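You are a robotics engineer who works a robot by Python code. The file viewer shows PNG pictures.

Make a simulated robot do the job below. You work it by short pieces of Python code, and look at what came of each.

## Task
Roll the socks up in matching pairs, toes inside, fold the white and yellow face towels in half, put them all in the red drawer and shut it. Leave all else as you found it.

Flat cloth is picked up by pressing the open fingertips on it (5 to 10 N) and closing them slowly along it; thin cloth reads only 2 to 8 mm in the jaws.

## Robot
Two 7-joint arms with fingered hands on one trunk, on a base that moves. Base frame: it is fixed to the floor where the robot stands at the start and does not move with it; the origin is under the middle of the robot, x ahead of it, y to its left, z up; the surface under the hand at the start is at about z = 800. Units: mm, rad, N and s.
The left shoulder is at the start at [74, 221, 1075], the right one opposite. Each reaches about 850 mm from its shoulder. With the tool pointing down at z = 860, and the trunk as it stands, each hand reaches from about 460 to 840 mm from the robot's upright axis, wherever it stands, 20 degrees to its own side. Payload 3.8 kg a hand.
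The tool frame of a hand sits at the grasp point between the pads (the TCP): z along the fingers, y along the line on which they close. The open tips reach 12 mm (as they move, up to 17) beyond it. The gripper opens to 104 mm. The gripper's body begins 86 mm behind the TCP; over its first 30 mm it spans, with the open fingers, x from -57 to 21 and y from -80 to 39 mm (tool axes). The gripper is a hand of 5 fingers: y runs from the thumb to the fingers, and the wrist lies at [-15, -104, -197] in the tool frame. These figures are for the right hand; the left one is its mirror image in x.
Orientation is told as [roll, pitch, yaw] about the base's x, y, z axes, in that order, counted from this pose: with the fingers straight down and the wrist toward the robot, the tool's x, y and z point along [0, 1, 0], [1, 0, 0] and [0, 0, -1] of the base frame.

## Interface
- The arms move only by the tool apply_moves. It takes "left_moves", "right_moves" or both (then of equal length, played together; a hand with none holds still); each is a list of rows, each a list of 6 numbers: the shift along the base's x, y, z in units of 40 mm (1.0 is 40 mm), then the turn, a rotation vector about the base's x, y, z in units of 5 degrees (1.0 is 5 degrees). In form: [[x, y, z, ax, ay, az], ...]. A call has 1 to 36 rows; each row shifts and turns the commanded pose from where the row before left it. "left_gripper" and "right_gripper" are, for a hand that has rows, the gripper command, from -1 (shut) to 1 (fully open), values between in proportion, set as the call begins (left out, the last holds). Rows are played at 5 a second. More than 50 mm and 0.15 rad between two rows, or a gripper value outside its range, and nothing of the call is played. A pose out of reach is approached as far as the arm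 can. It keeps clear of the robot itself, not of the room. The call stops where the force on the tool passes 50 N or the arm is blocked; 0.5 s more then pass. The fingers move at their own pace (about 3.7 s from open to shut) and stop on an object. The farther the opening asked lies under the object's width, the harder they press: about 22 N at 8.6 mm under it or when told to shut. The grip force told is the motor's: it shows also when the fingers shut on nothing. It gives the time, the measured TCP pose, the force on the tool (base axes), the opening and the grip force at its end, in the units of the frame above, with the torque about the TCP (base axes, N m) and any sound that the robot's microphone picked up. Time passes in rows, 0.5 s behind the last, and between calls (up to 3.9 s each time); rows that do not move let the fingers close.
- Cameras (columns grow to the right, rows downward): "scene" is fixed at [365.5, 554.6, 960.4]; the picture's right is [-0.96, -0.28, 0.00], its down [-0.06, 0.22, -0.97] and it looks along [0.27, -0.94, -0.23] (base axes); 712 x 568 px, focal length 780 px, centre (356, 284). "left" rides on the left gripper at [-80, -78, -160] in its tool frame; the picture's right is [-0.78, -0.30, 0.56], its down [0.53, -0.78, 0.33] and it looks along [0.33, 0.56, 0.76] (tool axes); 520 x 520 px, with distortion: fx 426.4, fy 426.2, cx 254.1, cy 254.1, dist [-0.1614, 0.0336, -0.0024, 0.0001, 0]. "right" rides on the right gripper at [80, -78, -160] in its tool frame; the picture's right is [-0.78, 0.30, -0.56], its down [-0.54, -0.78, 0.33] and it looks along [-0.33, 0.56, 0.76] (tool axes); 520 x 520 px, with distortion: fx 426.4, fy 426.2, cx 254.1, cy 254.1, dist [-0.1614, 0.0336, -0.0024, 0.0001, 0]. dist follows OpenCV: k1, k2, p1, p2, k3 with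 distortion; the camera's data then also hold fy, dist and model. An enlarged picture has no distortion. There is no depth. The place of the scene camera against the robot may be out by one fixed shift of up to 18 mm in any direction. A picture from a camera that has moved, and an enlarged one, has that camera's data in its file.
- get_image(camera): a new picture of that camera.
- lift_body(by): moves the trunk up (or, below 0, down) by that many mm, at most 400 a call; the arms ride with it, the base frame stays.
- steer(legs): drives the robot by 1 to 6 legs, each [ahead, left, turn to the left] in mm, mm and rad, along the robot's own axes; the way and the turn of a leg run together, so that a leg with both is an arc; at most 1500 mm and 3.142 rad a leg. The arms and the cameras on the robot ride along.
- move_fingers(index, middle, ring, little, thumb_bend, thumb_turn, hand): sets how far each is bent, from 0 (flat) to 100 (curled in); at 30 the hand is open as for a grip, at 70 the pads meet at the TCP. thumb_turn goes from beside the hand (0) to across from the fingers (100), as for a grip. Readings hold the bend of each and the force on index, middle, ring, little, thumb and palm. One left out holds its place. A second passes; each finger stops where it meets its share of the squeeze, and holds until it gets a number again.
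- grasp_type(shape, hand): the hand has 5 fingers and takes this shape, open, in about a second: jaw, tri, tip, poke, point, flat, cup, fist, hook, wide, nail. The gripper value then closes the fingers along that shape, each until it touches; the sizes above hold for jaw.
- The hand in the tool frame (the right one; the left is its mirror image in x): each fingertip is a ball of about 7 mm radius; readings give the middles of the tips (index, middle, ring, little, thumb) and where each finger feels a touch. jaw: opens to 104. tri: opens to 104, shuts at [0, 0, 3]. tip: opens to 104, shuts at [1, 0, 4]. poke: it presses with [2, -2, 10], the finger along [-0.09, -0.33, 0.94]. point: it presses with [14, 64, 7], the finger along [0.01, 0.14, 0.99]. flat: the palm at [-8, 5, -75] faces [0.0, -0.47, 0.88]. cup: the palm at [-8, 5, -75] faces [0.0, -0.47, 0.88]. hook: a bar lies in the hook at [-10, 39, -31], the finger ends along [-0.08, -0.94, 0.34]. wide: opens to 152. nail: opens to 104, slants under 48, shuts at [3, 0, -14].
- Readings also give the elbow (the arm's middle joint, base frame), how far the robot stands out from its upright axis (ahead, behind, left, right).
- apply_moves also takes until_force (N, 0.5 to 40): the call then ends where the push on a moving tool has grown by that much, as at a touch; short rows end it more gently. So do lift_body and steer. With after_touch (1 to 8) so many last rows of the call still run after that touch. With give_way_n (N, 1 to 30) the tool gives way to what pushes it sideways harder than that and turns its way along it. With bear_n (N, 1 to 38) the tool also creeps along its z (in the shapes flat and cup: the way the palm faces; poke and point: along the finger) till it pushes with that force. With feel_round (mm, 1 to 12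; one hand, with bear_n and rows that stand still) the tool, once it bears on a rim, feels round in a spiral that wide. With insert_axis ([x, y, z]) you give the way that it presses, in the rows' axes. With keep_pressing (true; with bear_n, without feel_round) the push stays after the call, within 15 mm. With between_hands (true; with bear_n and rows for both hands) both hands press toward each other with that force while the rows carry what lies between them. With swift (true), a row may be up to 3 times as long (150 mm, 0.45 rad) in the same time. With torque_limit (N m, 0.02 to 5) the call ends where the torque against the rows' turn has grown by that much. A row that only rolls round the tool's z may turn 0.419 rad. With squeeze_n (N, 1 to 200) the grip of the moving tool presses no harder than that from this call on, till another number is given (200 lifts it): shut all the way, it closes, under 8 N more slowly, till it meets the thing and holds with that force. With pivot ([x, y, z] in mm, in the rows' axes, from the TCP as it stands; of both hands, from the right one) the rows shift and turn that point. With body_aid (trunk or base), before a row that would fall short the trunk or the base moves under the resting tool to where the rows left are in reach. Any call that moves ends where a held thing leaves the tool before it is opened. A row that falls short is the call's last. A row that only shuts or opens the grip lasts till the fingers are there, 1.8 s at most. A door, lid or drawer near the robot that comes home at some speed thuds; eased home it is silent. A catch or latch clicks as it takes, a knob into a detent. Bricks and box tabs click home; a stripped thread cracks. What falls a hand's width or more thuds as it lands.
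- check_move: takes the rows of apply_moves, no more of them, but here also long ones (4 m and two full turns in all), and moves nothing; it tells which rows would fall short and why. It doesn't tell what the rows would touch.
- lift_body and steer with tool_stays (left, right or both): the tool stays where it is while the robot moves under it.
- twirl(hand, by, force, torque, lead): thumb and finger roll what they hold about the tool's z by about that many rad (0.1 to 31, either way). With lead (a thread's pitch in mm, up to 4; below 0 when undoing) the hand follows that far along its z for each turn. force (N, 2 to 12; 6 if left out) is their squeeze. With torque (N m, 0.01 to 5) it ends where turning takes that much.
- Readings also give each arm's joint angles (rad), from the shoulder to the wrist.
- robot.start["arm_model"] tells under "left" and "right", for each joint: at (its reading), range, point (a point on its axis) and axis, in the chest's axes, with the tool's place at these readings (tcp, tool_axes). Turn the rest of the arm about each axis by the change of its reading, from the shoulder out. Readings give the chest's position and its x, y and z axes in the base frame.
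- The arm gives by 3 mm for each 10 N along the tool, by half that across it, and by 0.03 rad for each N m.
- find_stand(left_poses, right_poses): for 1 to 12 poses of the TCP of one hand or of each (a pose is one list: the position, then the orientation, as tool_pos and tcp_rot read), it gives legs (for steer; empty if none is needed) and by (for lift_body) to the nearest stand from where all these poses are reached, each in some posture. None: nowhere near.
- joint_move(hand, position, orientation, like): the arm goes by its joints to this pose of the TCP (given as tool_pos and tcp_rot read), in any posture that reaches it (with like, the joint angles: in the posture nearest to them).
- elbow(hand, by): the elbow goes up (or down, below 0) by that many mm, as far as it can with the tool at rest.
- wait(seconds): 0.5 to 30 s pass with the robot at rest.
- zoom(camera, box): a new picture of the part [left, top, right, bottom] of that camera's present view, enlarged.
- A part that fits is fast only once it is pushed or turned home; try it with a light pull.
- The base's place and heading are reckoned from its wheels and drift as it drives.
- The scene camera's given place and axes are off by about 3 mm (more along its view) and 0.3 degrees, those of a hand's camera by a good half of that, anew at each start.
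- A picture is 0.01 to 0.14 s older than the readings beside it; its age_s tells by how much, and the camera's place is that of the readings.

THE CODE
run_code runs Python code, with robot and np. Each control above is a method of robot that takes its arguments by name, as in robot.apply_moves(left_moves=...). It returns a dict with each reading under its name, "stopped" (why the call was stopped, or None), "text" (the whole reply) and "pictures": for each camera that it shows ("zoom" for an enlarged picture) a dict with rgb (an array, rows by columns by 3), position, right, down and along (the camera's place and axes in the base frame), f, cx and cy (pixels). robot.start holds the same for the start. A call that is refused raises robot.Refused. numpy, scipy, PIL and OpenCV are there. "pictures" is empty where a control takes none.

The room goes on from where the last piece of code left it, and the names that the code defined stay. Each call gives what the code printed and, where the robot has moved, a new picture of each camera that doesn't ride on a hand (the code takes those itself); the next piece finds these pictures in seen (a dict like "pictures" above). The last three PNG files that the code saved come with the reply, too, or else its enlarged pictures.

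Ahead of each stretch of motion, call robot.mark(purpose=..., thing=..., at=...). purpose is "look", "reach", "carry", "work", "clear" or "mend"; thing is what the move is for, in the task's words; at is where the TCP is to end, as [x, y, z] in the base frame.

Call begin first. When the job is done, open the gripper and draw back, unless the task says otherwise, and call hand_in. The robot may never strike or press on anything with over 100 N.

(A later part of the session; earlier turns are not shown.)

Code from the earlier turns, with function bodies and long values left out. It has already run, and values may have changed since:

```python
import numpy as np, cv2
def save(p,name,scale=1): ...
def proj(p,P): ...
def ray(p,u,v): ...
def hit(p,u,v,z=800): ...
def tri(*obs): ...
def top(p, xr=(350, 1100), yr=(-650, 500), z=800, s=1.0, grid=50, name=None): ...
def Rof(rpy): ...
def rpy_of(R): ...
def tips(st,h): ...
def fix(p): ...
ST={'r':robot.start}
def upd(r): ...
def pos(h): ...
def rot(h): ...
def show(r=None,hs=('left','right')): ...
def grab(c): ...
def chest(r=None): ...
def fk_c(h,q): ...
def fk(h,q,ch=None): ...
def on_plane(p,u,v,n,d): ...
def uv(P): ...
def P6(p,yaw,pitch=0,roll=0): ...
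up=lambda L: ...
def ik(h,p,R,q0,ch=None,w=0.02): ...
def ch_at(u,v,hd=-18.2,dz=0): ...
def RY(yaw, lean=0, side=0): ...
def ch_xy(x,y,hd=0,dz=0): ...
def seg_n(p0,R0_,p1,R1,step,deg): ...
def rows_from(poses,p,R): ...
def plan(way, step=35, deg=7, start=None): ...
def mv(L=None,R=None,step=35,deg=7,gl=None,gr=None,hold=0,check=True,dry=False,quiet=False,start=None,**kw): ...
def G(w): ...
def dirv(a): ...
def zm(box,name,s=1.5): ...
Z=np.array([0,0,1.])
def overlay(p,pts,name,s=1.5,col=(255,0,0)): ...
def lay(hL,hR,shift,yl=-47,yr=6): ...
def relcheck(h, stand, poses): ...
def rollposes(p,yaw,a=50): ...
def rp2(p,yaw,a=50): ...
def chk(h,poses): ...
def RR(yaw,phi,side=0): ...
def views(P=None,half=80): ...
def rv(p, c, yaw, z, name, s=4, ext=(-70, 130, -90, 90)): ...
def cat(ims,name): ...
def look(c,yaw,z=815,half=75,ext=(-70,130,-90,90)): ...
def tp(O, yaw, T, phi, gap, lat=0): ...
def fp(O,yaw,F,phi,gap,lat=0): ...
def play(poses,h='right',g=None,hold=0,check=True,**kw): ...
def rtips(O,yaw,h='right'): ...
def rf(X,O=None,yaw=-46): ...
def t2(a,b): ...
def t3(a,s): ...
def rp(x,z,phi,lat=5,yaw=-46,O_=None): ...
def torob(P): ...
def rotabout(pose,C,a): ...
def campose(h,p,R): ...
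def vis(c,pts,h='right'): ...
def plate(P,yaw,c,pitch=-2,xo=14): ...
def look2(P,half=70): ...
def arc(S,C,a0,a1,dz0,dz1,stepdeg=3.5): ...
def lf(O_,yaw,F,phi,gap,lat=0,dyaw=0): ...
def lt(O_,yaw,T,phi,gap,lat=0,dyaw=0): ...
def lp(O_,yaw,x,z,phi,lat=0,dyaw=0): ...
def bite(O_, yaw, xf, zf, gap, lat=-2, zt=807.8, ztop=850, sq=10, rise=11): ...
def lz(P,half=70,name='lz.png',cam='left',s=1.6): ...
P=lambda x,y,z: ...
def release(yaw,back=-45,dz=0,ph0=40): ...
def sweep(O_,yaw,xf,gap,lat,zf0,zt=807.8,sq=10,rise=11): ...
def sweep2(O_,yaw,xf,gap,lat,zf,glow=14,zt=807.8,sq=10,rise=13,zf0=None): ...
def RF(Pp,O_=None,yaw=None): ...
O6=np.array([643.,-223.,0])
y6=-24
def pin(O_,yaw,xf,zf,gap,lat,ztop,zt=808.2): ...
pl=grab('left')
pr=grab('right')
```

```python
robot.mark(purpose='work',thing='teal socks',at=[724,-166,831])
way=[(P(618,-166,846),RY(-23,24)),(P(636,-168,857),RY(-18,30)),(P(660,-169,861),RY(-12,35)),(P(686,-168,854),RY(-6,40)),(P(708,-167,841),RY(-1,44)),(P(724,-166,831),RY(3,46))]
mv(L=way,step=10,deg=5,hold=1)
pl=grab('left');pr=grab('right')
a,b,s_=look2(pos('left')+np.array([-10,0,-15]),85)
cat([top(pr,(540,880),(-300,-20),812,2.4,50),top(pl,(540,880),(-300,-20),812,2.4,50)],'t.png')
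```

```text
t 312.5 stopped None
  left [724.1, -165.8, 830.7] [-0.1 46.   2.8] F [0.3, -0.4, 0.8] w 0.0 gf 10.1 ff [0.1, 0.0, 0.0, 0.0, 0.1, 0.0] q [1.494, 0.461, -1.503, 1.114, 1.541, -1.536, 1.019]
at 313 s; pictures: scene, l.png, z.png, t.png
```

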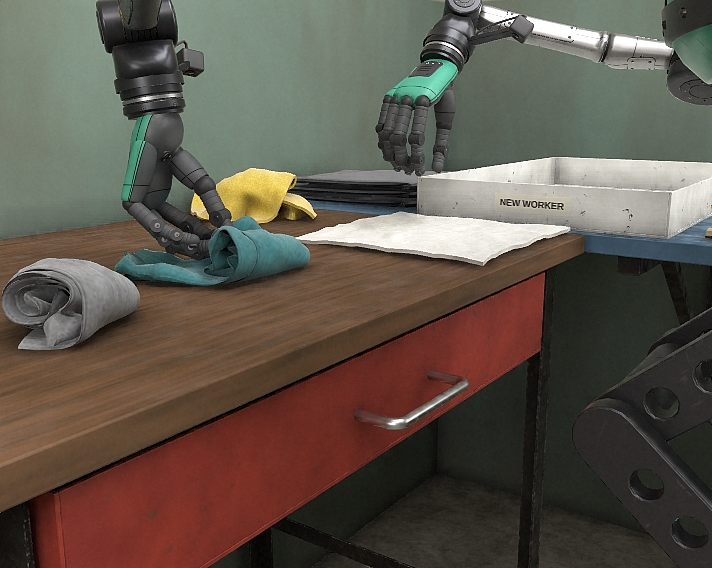

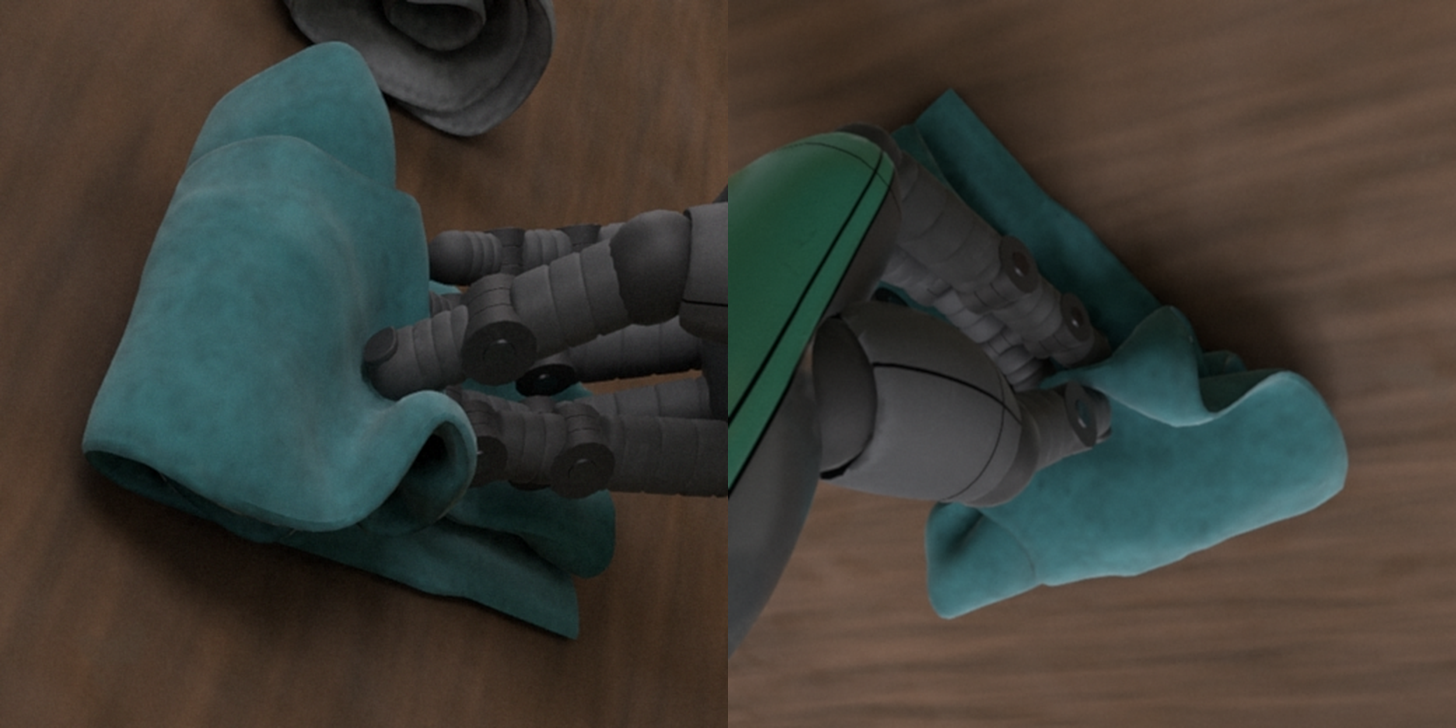

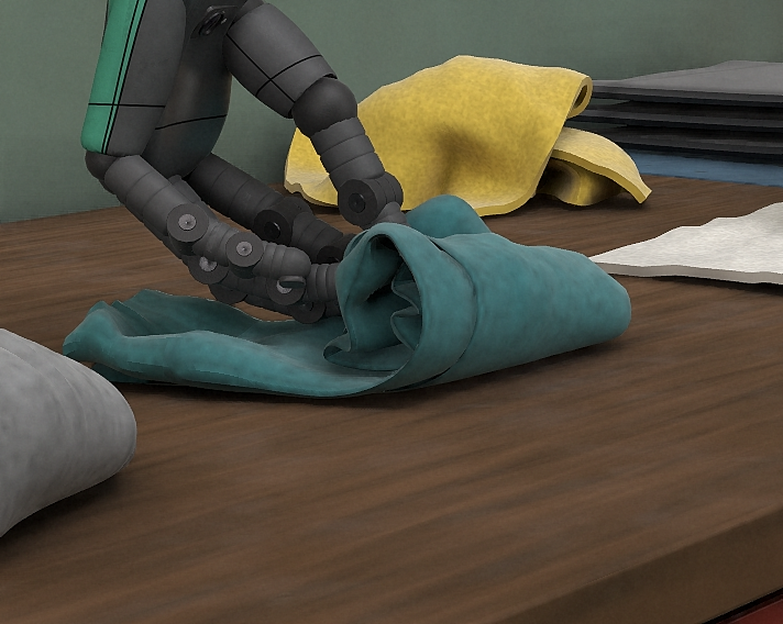

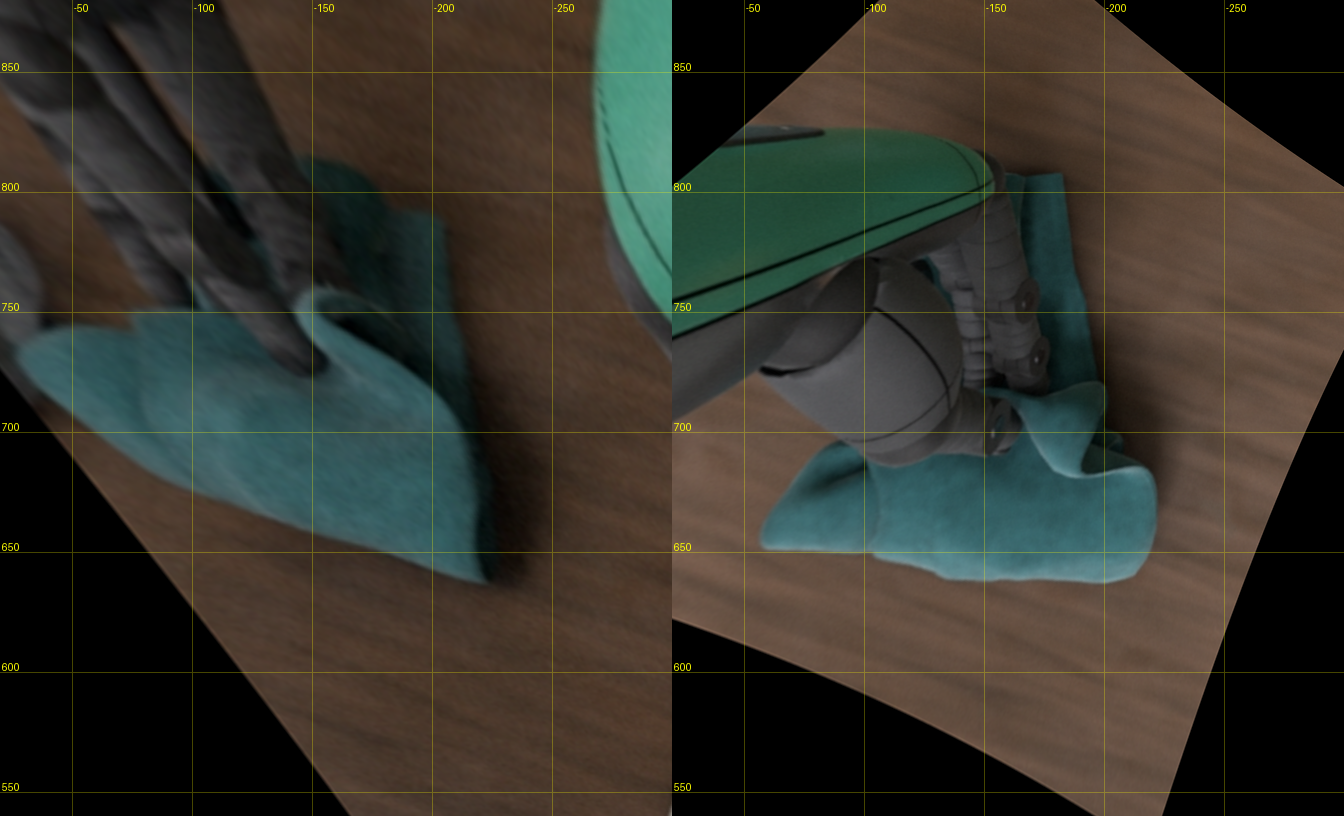

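```python
mv(L=[(P(747,-167,831),RY(2,46))],step=6,hold=1)
lz(pos('left')-Z*10,70,'a.png','scene',1.2)
robot.mark(purpose='clear',thing='teal socks',at=[695,-166,890])
release(2,back=-62,dz=1,ph0=41)
pl=grab('left');pr=grab('right')
a,b,s_=look2([720,-155,815],85)
cat([top(pr,(560,900),(-300,-20),818,2.4,50),top(pl,(560,900),(-300,-20),818,2.4,50)],'t.png')
```

```text
t 315.6 stopped None
  left [746.7, -167.0, 830.9] [ 0.  46.2  1.9] F [0.4, 0.1, -0.3] w 0.0 gf 10.3 ff [0.0, 0.0, 0.0, 0.0, 0.1, 0.0] q [1.503, 0.379, -1.494, 0.937, 1.541, -1.55, 0.908]
t 318.6 stopped None
  left [694.0, -167.3, 888.9] [ -0.2 -10.2   2.1] F [0.2, -0.1, -0.3] w 42.1 gf 0.1 ff [0.0, 0.1, 0.0, 0.0, 0.0, 0.0] q [1.658, 0.67, -1.749, 2.079, 0.623, -1.611, 1.84]
at 319 s; pictures: scene, l.png, z.png, t.png
```

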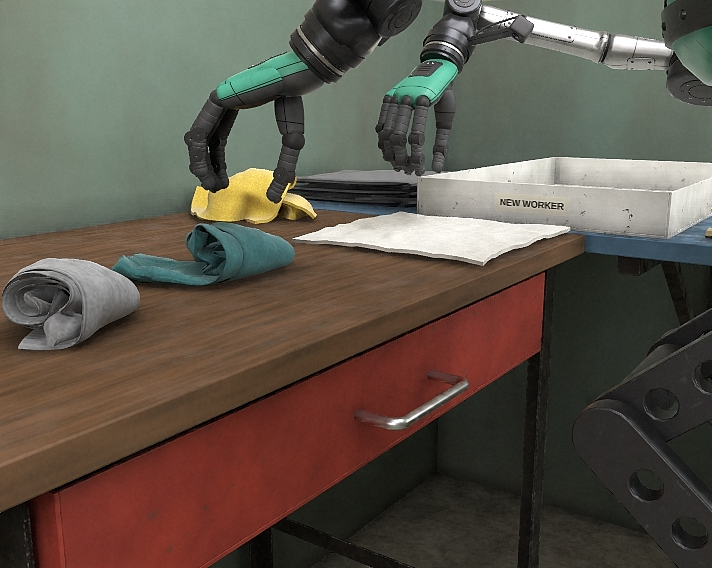

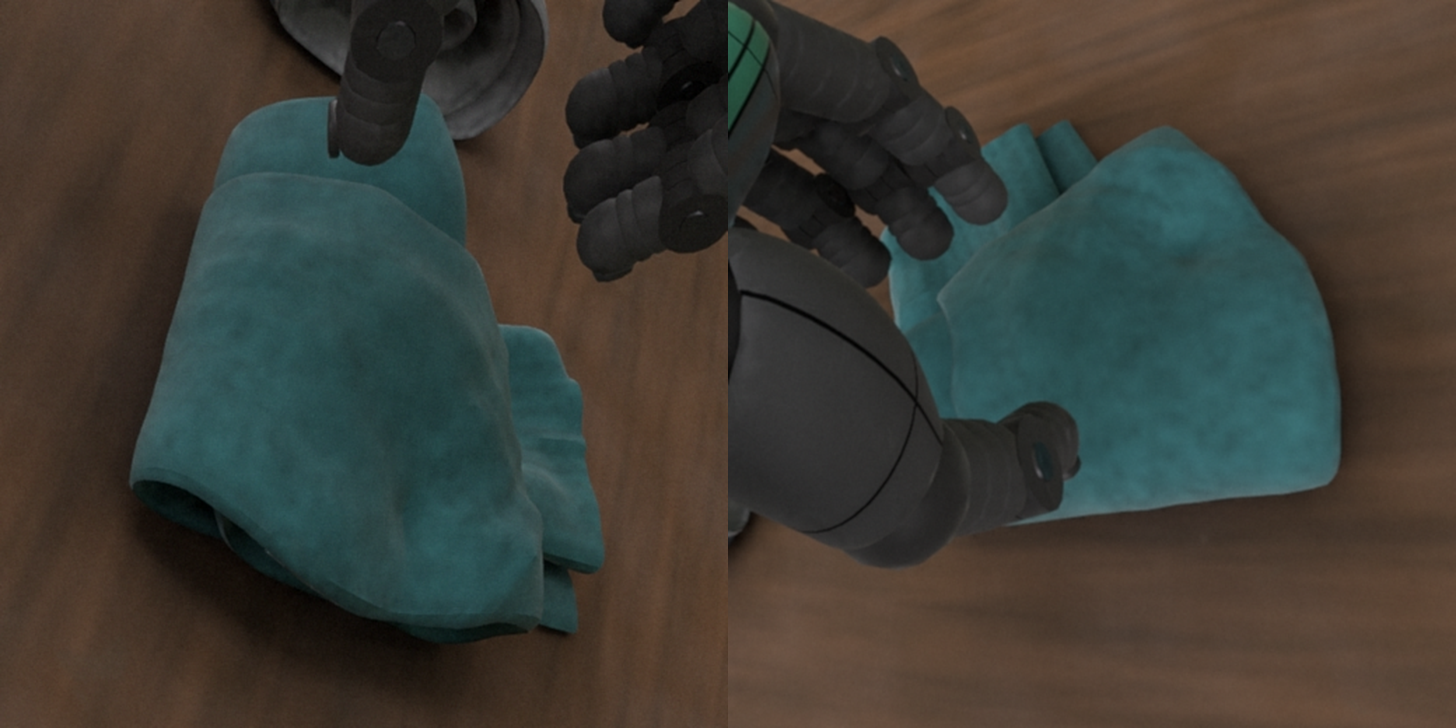

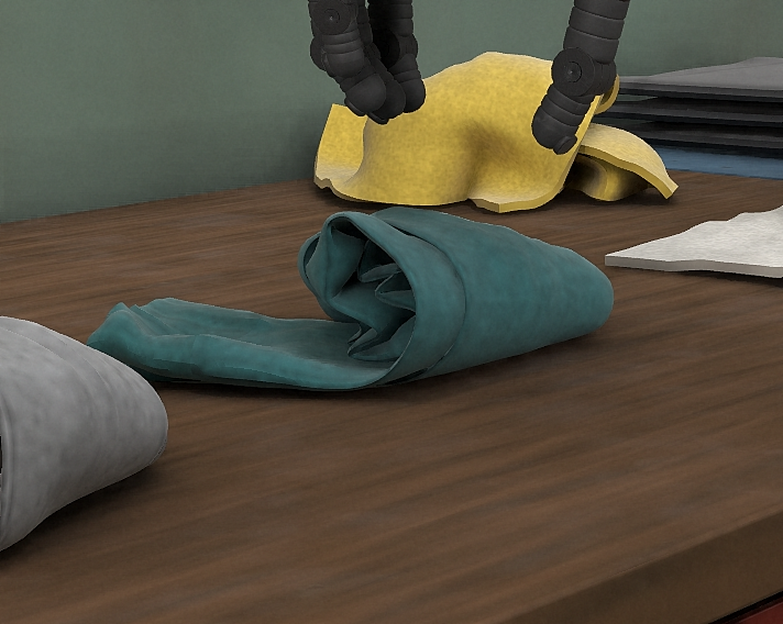

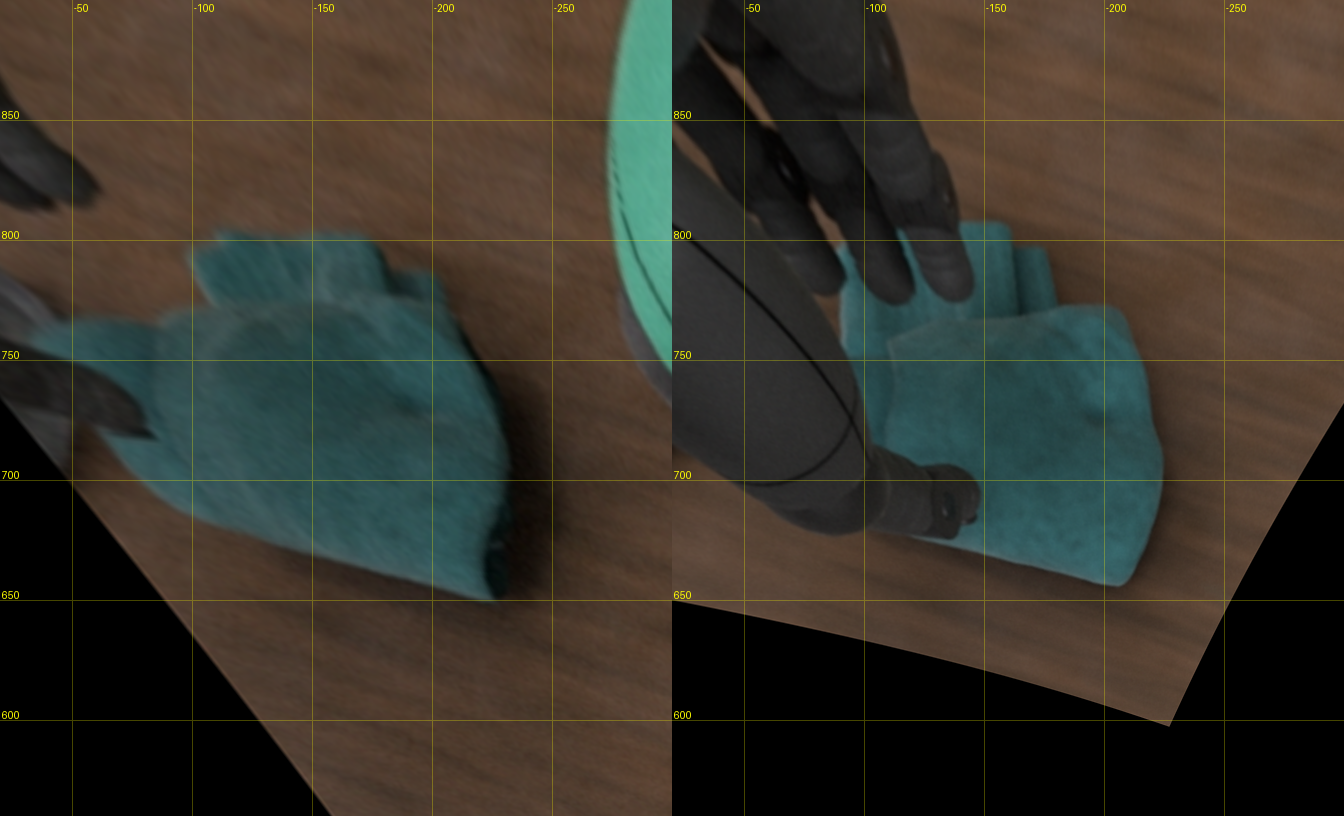

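```python
lz([720,-100,825],45,'z.png','scene',1.5);lz([715,-215,815],55,'a.png','right',1.6);
```

```text
at 319 s; pictures: z.png, a.png
```

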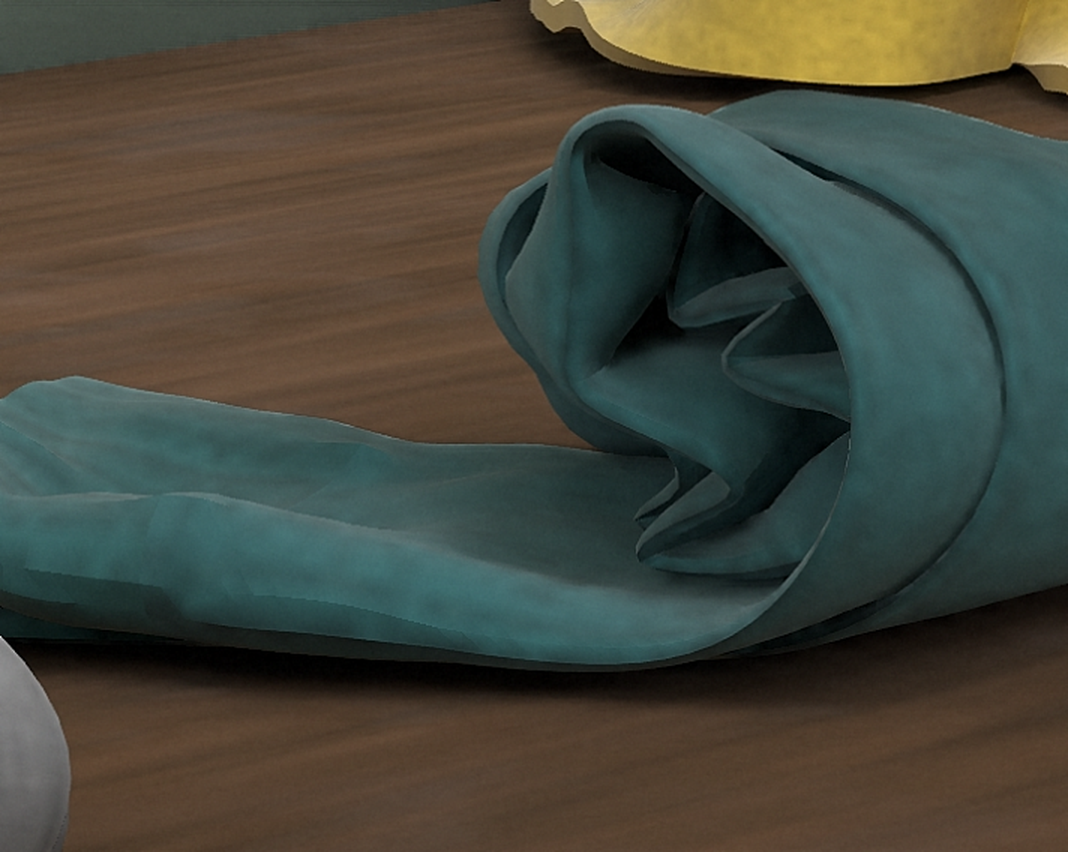

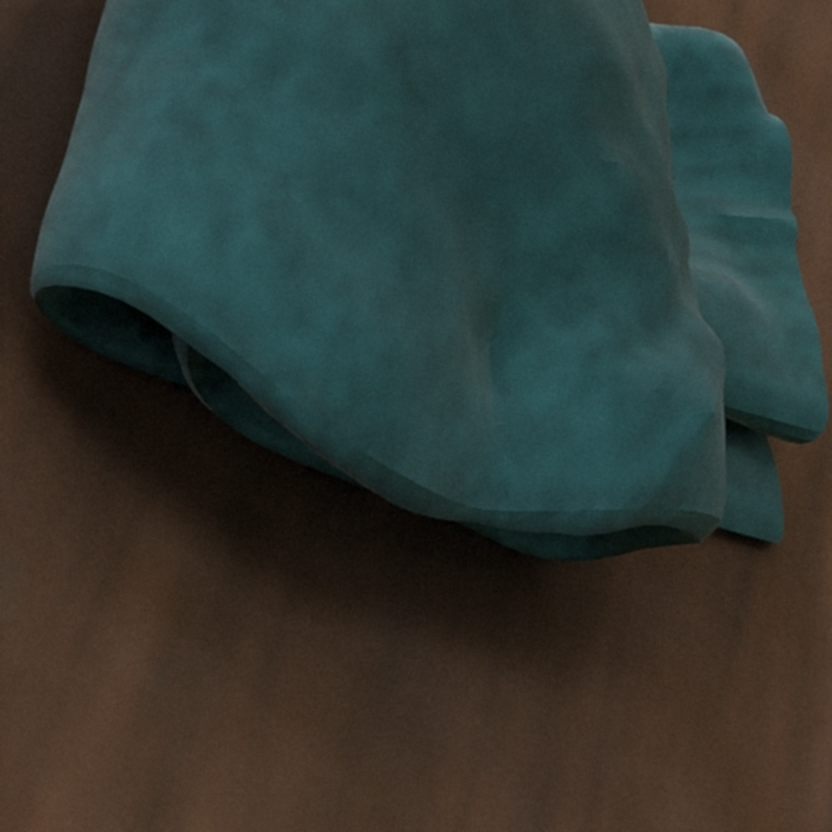

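```python
O7=np.array([668.,-160.,0]);y7=-6
robot.mark(purpose='reach',thing='teal socks',at=list(lf(O7,y7,(47,821),-13,45,-4)[0]))
pin(O7,y7,47,821,45,-4,868)
lz(pos('left'),70,'a.png','right',1.3)
robot.mark(purpose='work',thing='teal socks',at=list(lf(O7,y7,(51,834),20,0,-4)[0]))
sweep2(O7,y7,47,45,-4,821,glow=26,rise=13)
a,b,s_=look2(pos('left')-Z*12,80)
```

```text
t 321.3 stopped None
  left [684.1, -166.5, 819.2] [  0.  -14.   -5.8] F [-0.1, 0.3, 3.4] w 44.3 gf 0.1 ff [0.0, 0.0, 0.0, 0.0, 0.0, 0.0] q [1.545, 0.682, -1.892, 2.077, 0.346, -1.471, 1.881]
[[ 45.5 -11.2 822.8]
 [ 47.3   6.2 822.4]
 [-11.3  -5.1 809.8]]
t 324.6 stopped None
  left [712.5, -168.6, 839.0] [ 0.  20.1 -6.1] F [0.2, -0.2, -0.3] w 2.2 gf 10.2 ff [0.0, 0.0, 0.0, 0.0, 0.0, 0.0] q [1.618, 0.644, -1.677, 1.66, 1.189, -1.326, 1.302]
[[ 50.2  -9.3 832.8]
 [ 48.7   7.1 832.7]
 [ 27.5  -5.1 841.7]]
at 325 s; pictures: scene, a.png, l.png, z.png
```

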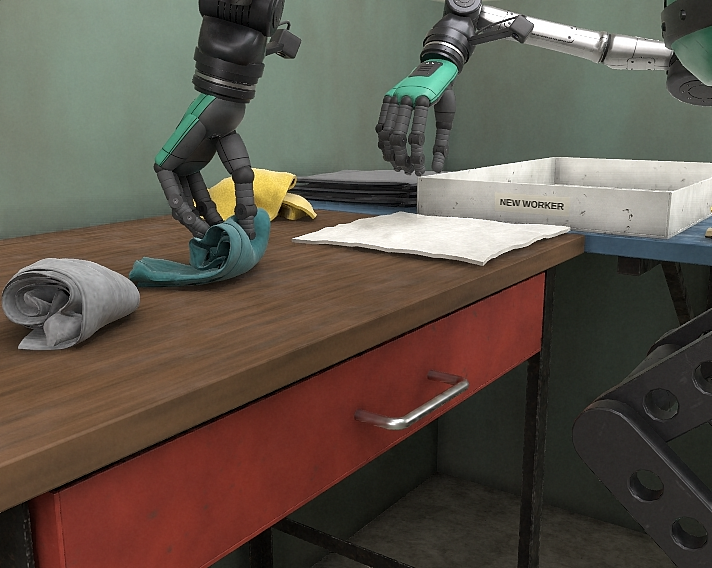

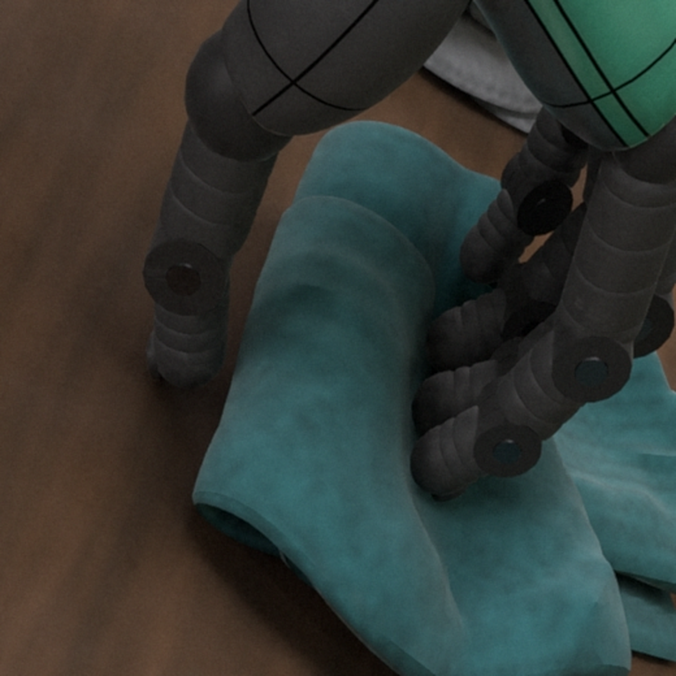

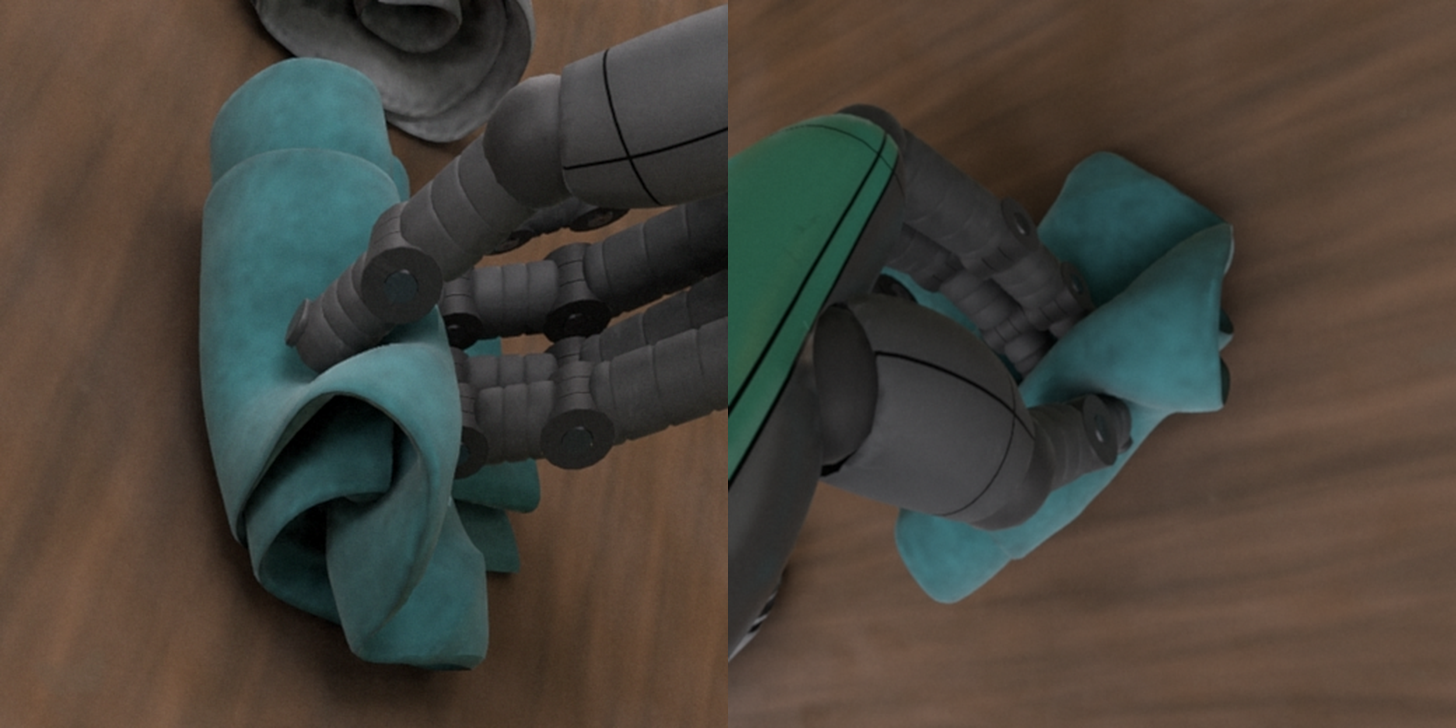

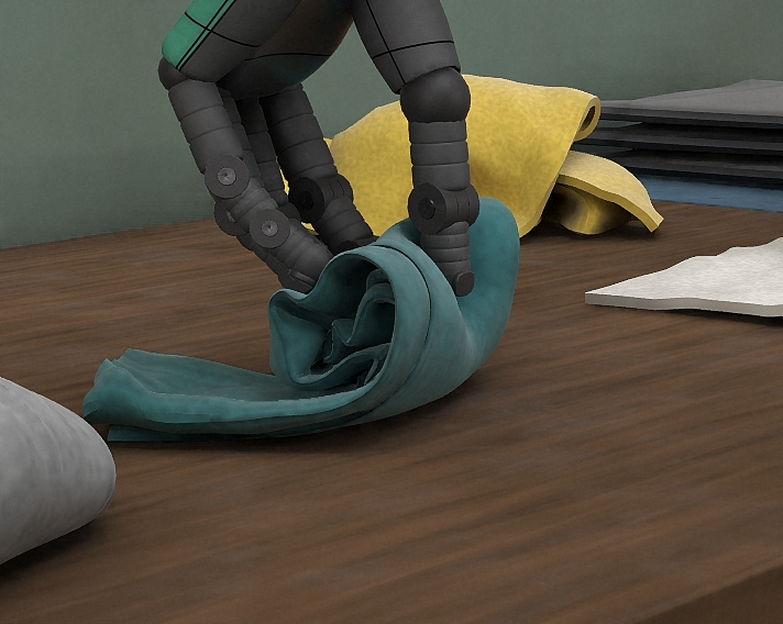

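```python
robot.mark(purpose='work',thing='teal socks',at=[752,-152,834])
way=[(P(685,-160,838),RY(-6,20)),(P(655,-155,838),RY(-5,20)),(P(664,-155,850),RY(-4,25)),(P(682,-154,858),RY(-2,31)),(P(704,-153,858),RY(0,37)),(P(724,-152,850),RY(1,42)),(P(741,-152,840),RY(2,45)),(P(754,-151,834),RY(3,46))]
mv(L=way,step=[14,14,10,10,10,10,10,8],deg=5,hold=1)
a,b,s_=look2(pos('left')+np.array([-15,0,-12]),85)
```

```text
t 330.0 stopped None
  left [753.8, -150.4, 834.1] [-0.2 46.   2.6] F [0.0, 0.2, -0.1] w 1.6 gf 10.4 ff [0.1, 0.0, 0.0, 0.1, 0.0, 0.0] q [1.543, 0.424, -1.573, 0.956, 1.609, -1.517, 0.897]
at 330 s; pictures: scene, l.png, z.png
```

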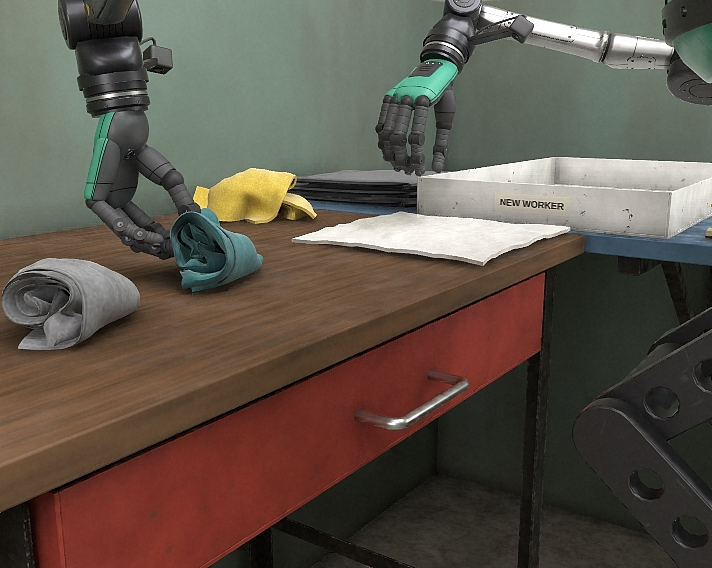

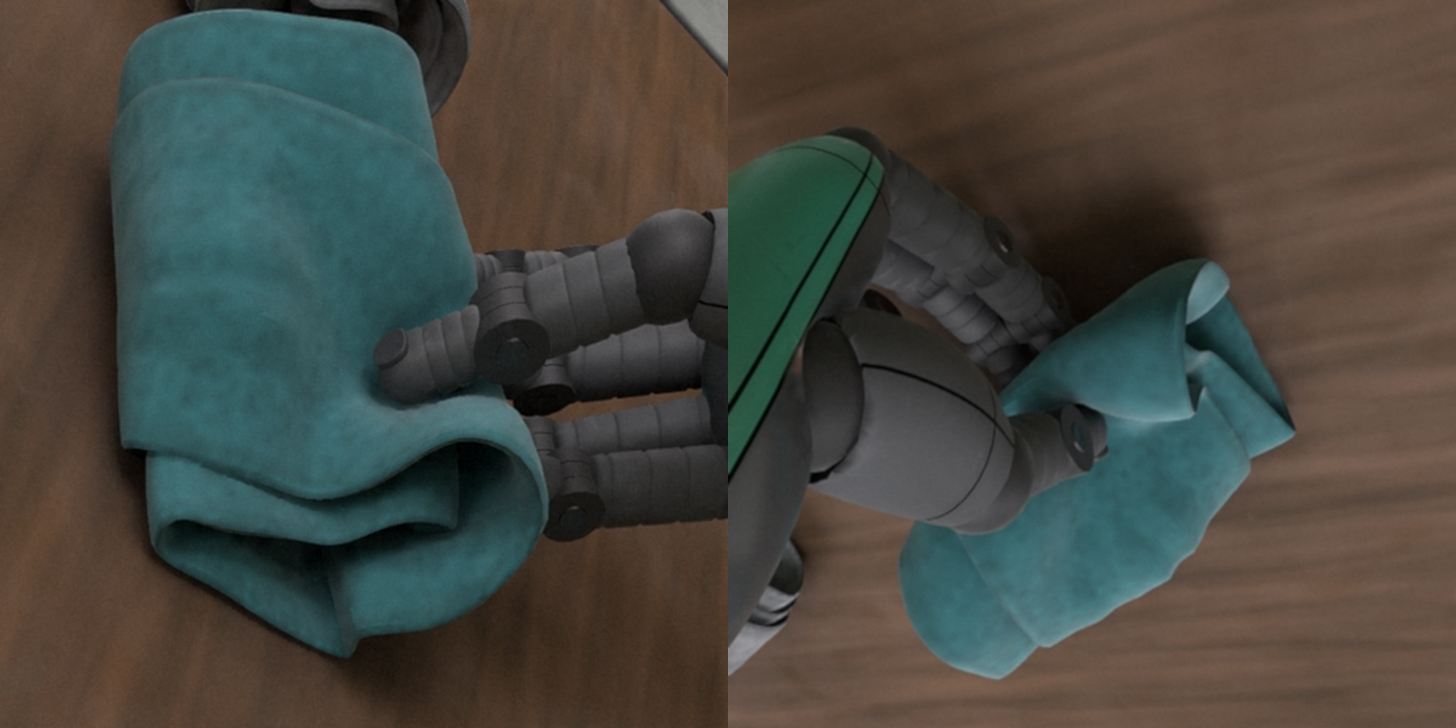

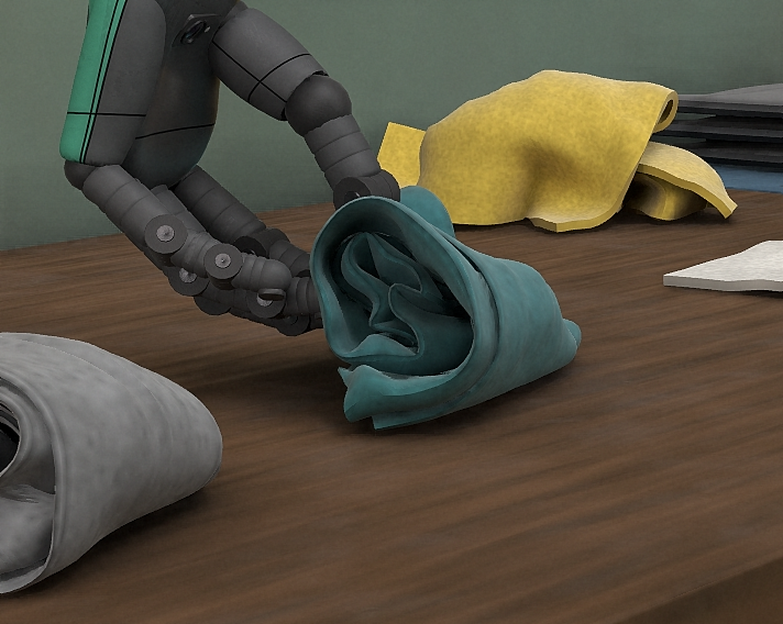

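```python
robot.mark(purpose='clear',thing='teal socks',at=[700,-153,897])
release(3,back=-62,dz=7,ph0=41)
pl=grab('left');pr=grab('right')
a,b,s_=look2([730,-145,820],85)
cat([top(pr,(560,900),(-300,-20),822,2.4,50),top(pl,(560,900),(-300,-20),822,2.4,50)],'t.png')
```

```text
t 333.0 stopped None
  left [700.4, -151.5, 894.8] [-0.1 -9.8  3.4] F [-0.1, -0.3, -0.3] w 43.5 gf 0.0 ff [0.1, 0.1, 0.0, 0.0, 0.0, 0.1] q [1.763, 0.703, -1.836, 2.096, 0.688, -1.567, 1.876]
at 333 s; pictures: scene, l.png, z.png, t.png
```

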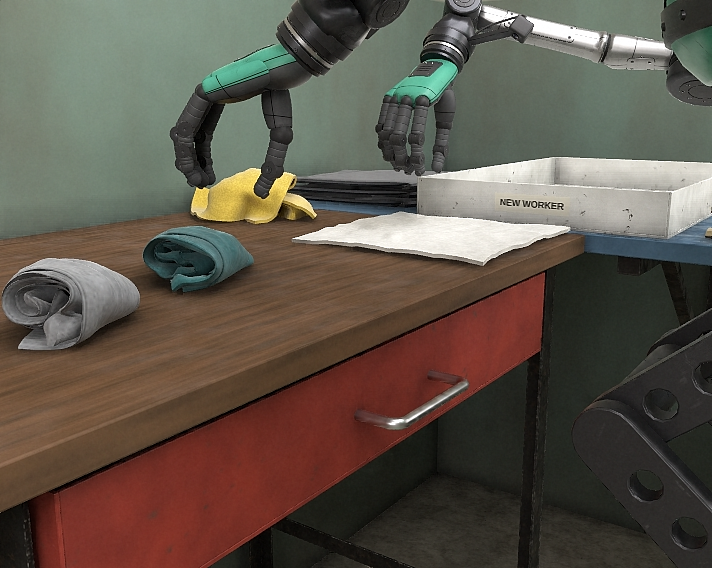

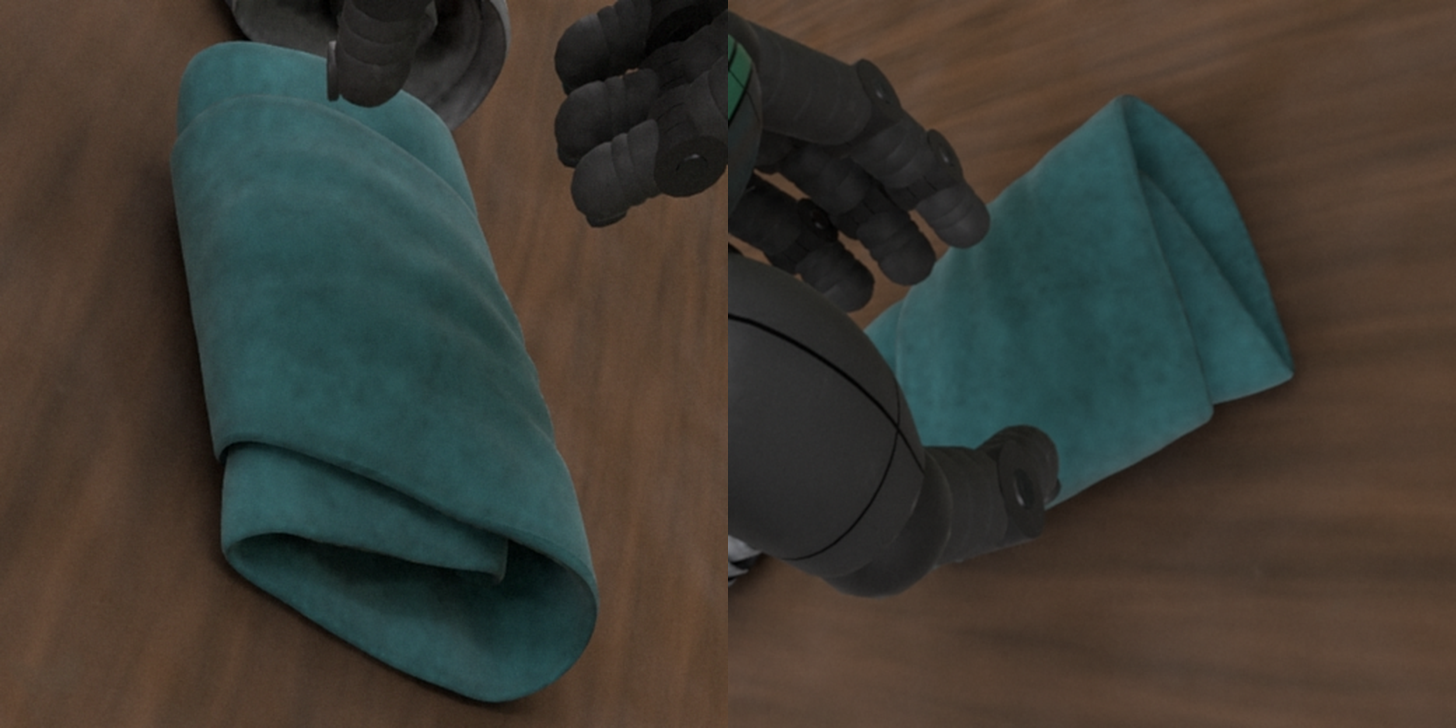

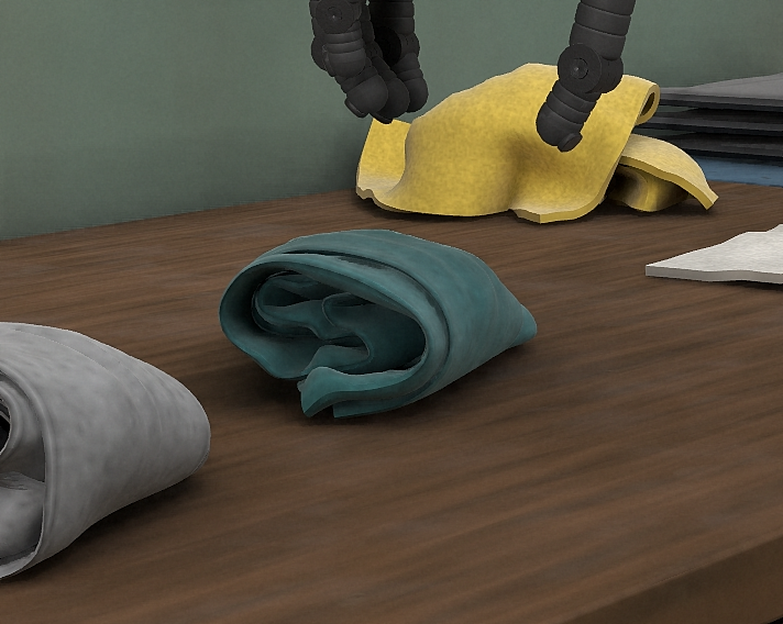

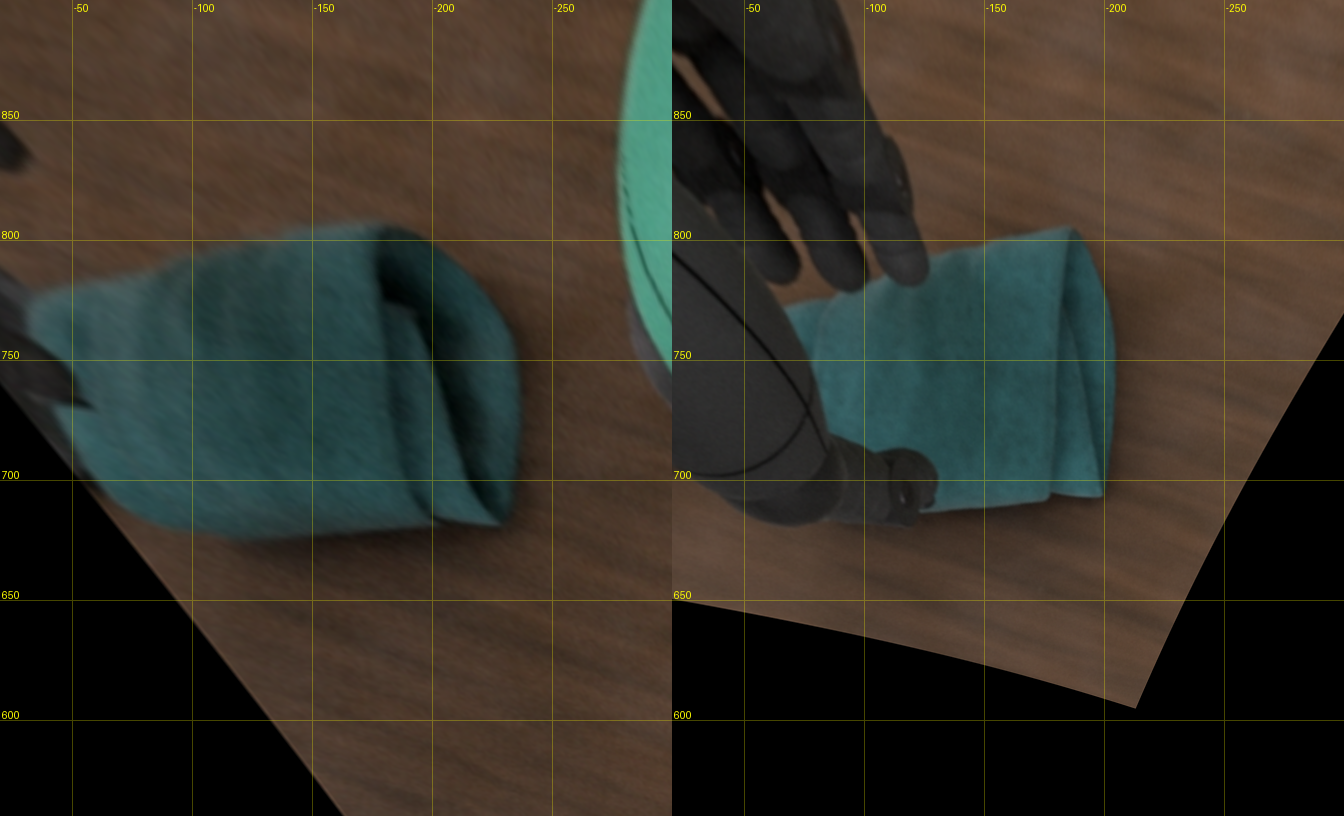

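```python
sc=grab('scene')
q=zm([400,130,712,380],'z.png')
for nm,(u,v),z in [('bench edge a',(590,236),800),('bench edge b',(711,246),800),('table corner',(583,235),800),('tray fl bottom',(668,239),800),('tray back-left bottom',(420,213),800),('tray fl top',(670,191),865),('tray bl top',(418,177),865)]:
    Pp=hit(sc,u,v,z);print(nm,Pp.round(0),np.round(uv(Pp),0))
print(ST['r']['text'][-700:])
print({k:type(v) for k,v in robot.start.items()}.keys())
print(robot.start['text'][:3000])
```

```text
bench edge a [ 359. -495.  800.] [ 495. -358.  800.]
bench edge b [ 219. -460.  800.] [ 352. -369.  800.]
table corner [ 367. -500.  800.] [ 505. -361.  800.]
tray fl bottom [ 264. -498.  800.] [ 406. -391.  800.]
tray back-left bottom [ 612. -645.  800.] [ 783. -422.  800.]
tray fl top [ 271. -455.  865.] [ 400. -347.  865.]
tray bl top [ 597. -547.  865.] [ 738. -334.  865.]
1
right_finger_force: 0.1
right_shape: jaw
right_bend: [56.0, 56.0, 56.0, 56.0, 57.0, 100.0]
right_finger forces: [0.0, 0.0, 0.1, 0.1, 0.0, 0.1]
right_fingertips: [[6.1, 25.1, 3.7], [-11.2, 25.5, 3.5], [-27.1, 26.2, 0.1], [-43.1, 27.5, -11.8], [0.0, -26.1, 2.8]]
right_joint angles: [0.89, 0.948, -0.632, 1.669, 1.693, -1.475, -1.023]
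right_elbow: [222.0, -586.0, 1023.1]
left joints allow a turn about the tool's z of: [4.363, -1.396]
trunk travel left (down, up): [-222.0, 235.0]
robot x, y, heading: [178.8, -98.1, -0.326]
stands out: [560.0, 340.0, 450.0, 530.0]
chest position: [192.1, -102.6, 1148.2]
chest axes: [[0.938, -0.3146, -0.1457], [0.3179, 0.9481, -0.0001], [0.1382, -0.0462, 0.9893]]
dict_keys(['stopped', 'text', 'time', 'left_tool_pos', 'left_tcp_rot', 'left_wrist_force', 'left_moment', 'left_gripper_width', 'left_finger_force', 'left_shape', 'left_bend', 'left_finger forces', 'left_fingertips', 'left_joint angles', 'left_elbow', 'right_tool_pos', 'right_tcp_rot', 'right_wrist_force', 'right_moment', 'right_gripper_width', 'right_finger_force', 'right_shape', 'right_bend', 'right_finger forces', 'right_fingertips', 'right_joint angles', 'right_elbow', 'trunk travel left (down, up)', 'robot x, y, heading', 'stands out', 'chest position', 'chest axes', 'pictures', 'arm_model'])
time: 0.0
left_tool_pos: [575.0, 162.3, 841.1]
left_tcp_rot: [0.005, 0.002, 0.0]
left_wrist_force: [0.0, 0.0, 0.0]
left_moment: [0.0, 0.0, 0.0]
left_gripper_width: 103.7
left_finger_force: 0.1
left_shape: jaw
left_bend: [30.0, 30.0, 30.0, 30.0, 30.0, 97.0]
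left_finger forces: [0.0, 0.0, 0.0, 0.0, 0.0, 0.1]
left_fingertips: [[-6.8, 57.6, 2.6], [11.0, 59.3, 3.2], [27.5, 59.7, -0.7], [42.4, 56.8, -18.9], [0.1, -59.6, 1.5]]
left_joint angles: [1.084, 0.766, -0.834, 1.941, 0.656, -1.491, 0.846]
left_elbow: [258.0, 407.8, 942.0]
right_tool_pos: [500.5, -297.9, 835.7]
right_tcp_rot: [-0.005, -0.005, -0.007]
right_wrist_force: [0.0, 0.0, 0.0]
right_moment: [0.0, 0.0, 0.0]
right_gripper_width: 103.7
right_finger_force: 0.0
right_shape: jaw
right_bend: [30.0, 30.0, 30.0, 30.0, 30.0, 97.0]
right_finger forces: [0.1, 0.0, 0.0, 0.0, 0.0, 0.0]
right_fingertips: [[6.3, 57.8, 3.4], [-11.5, 59.4, 4.4], [-29.2, 58.6, 0.2], [-43.2, 57.0, -19.2], [-0.2, -59.1, 1.8]]
right_joint angles: [0.524, 1.299, -0.342, 2.201, -2.241, 1.206, -2.381]
right_elbow: [127.1, -500.1, 999.0]
trunk travel left (down, up): [-161.0, 295.0]
robot x, y, heading: [-2.0, 0.7, -0.001]
stands out: [650.0, 320.0, 480.0, 580.0]
chest position: [35.7, 0.2, 1084.1]
chest axes: [[0.9741, 0.0, -0.2262], [0.0, 1.0, 0.0], [0.2262, 0.0, 0.9741]]
at 333 s; pictures: z.png
```

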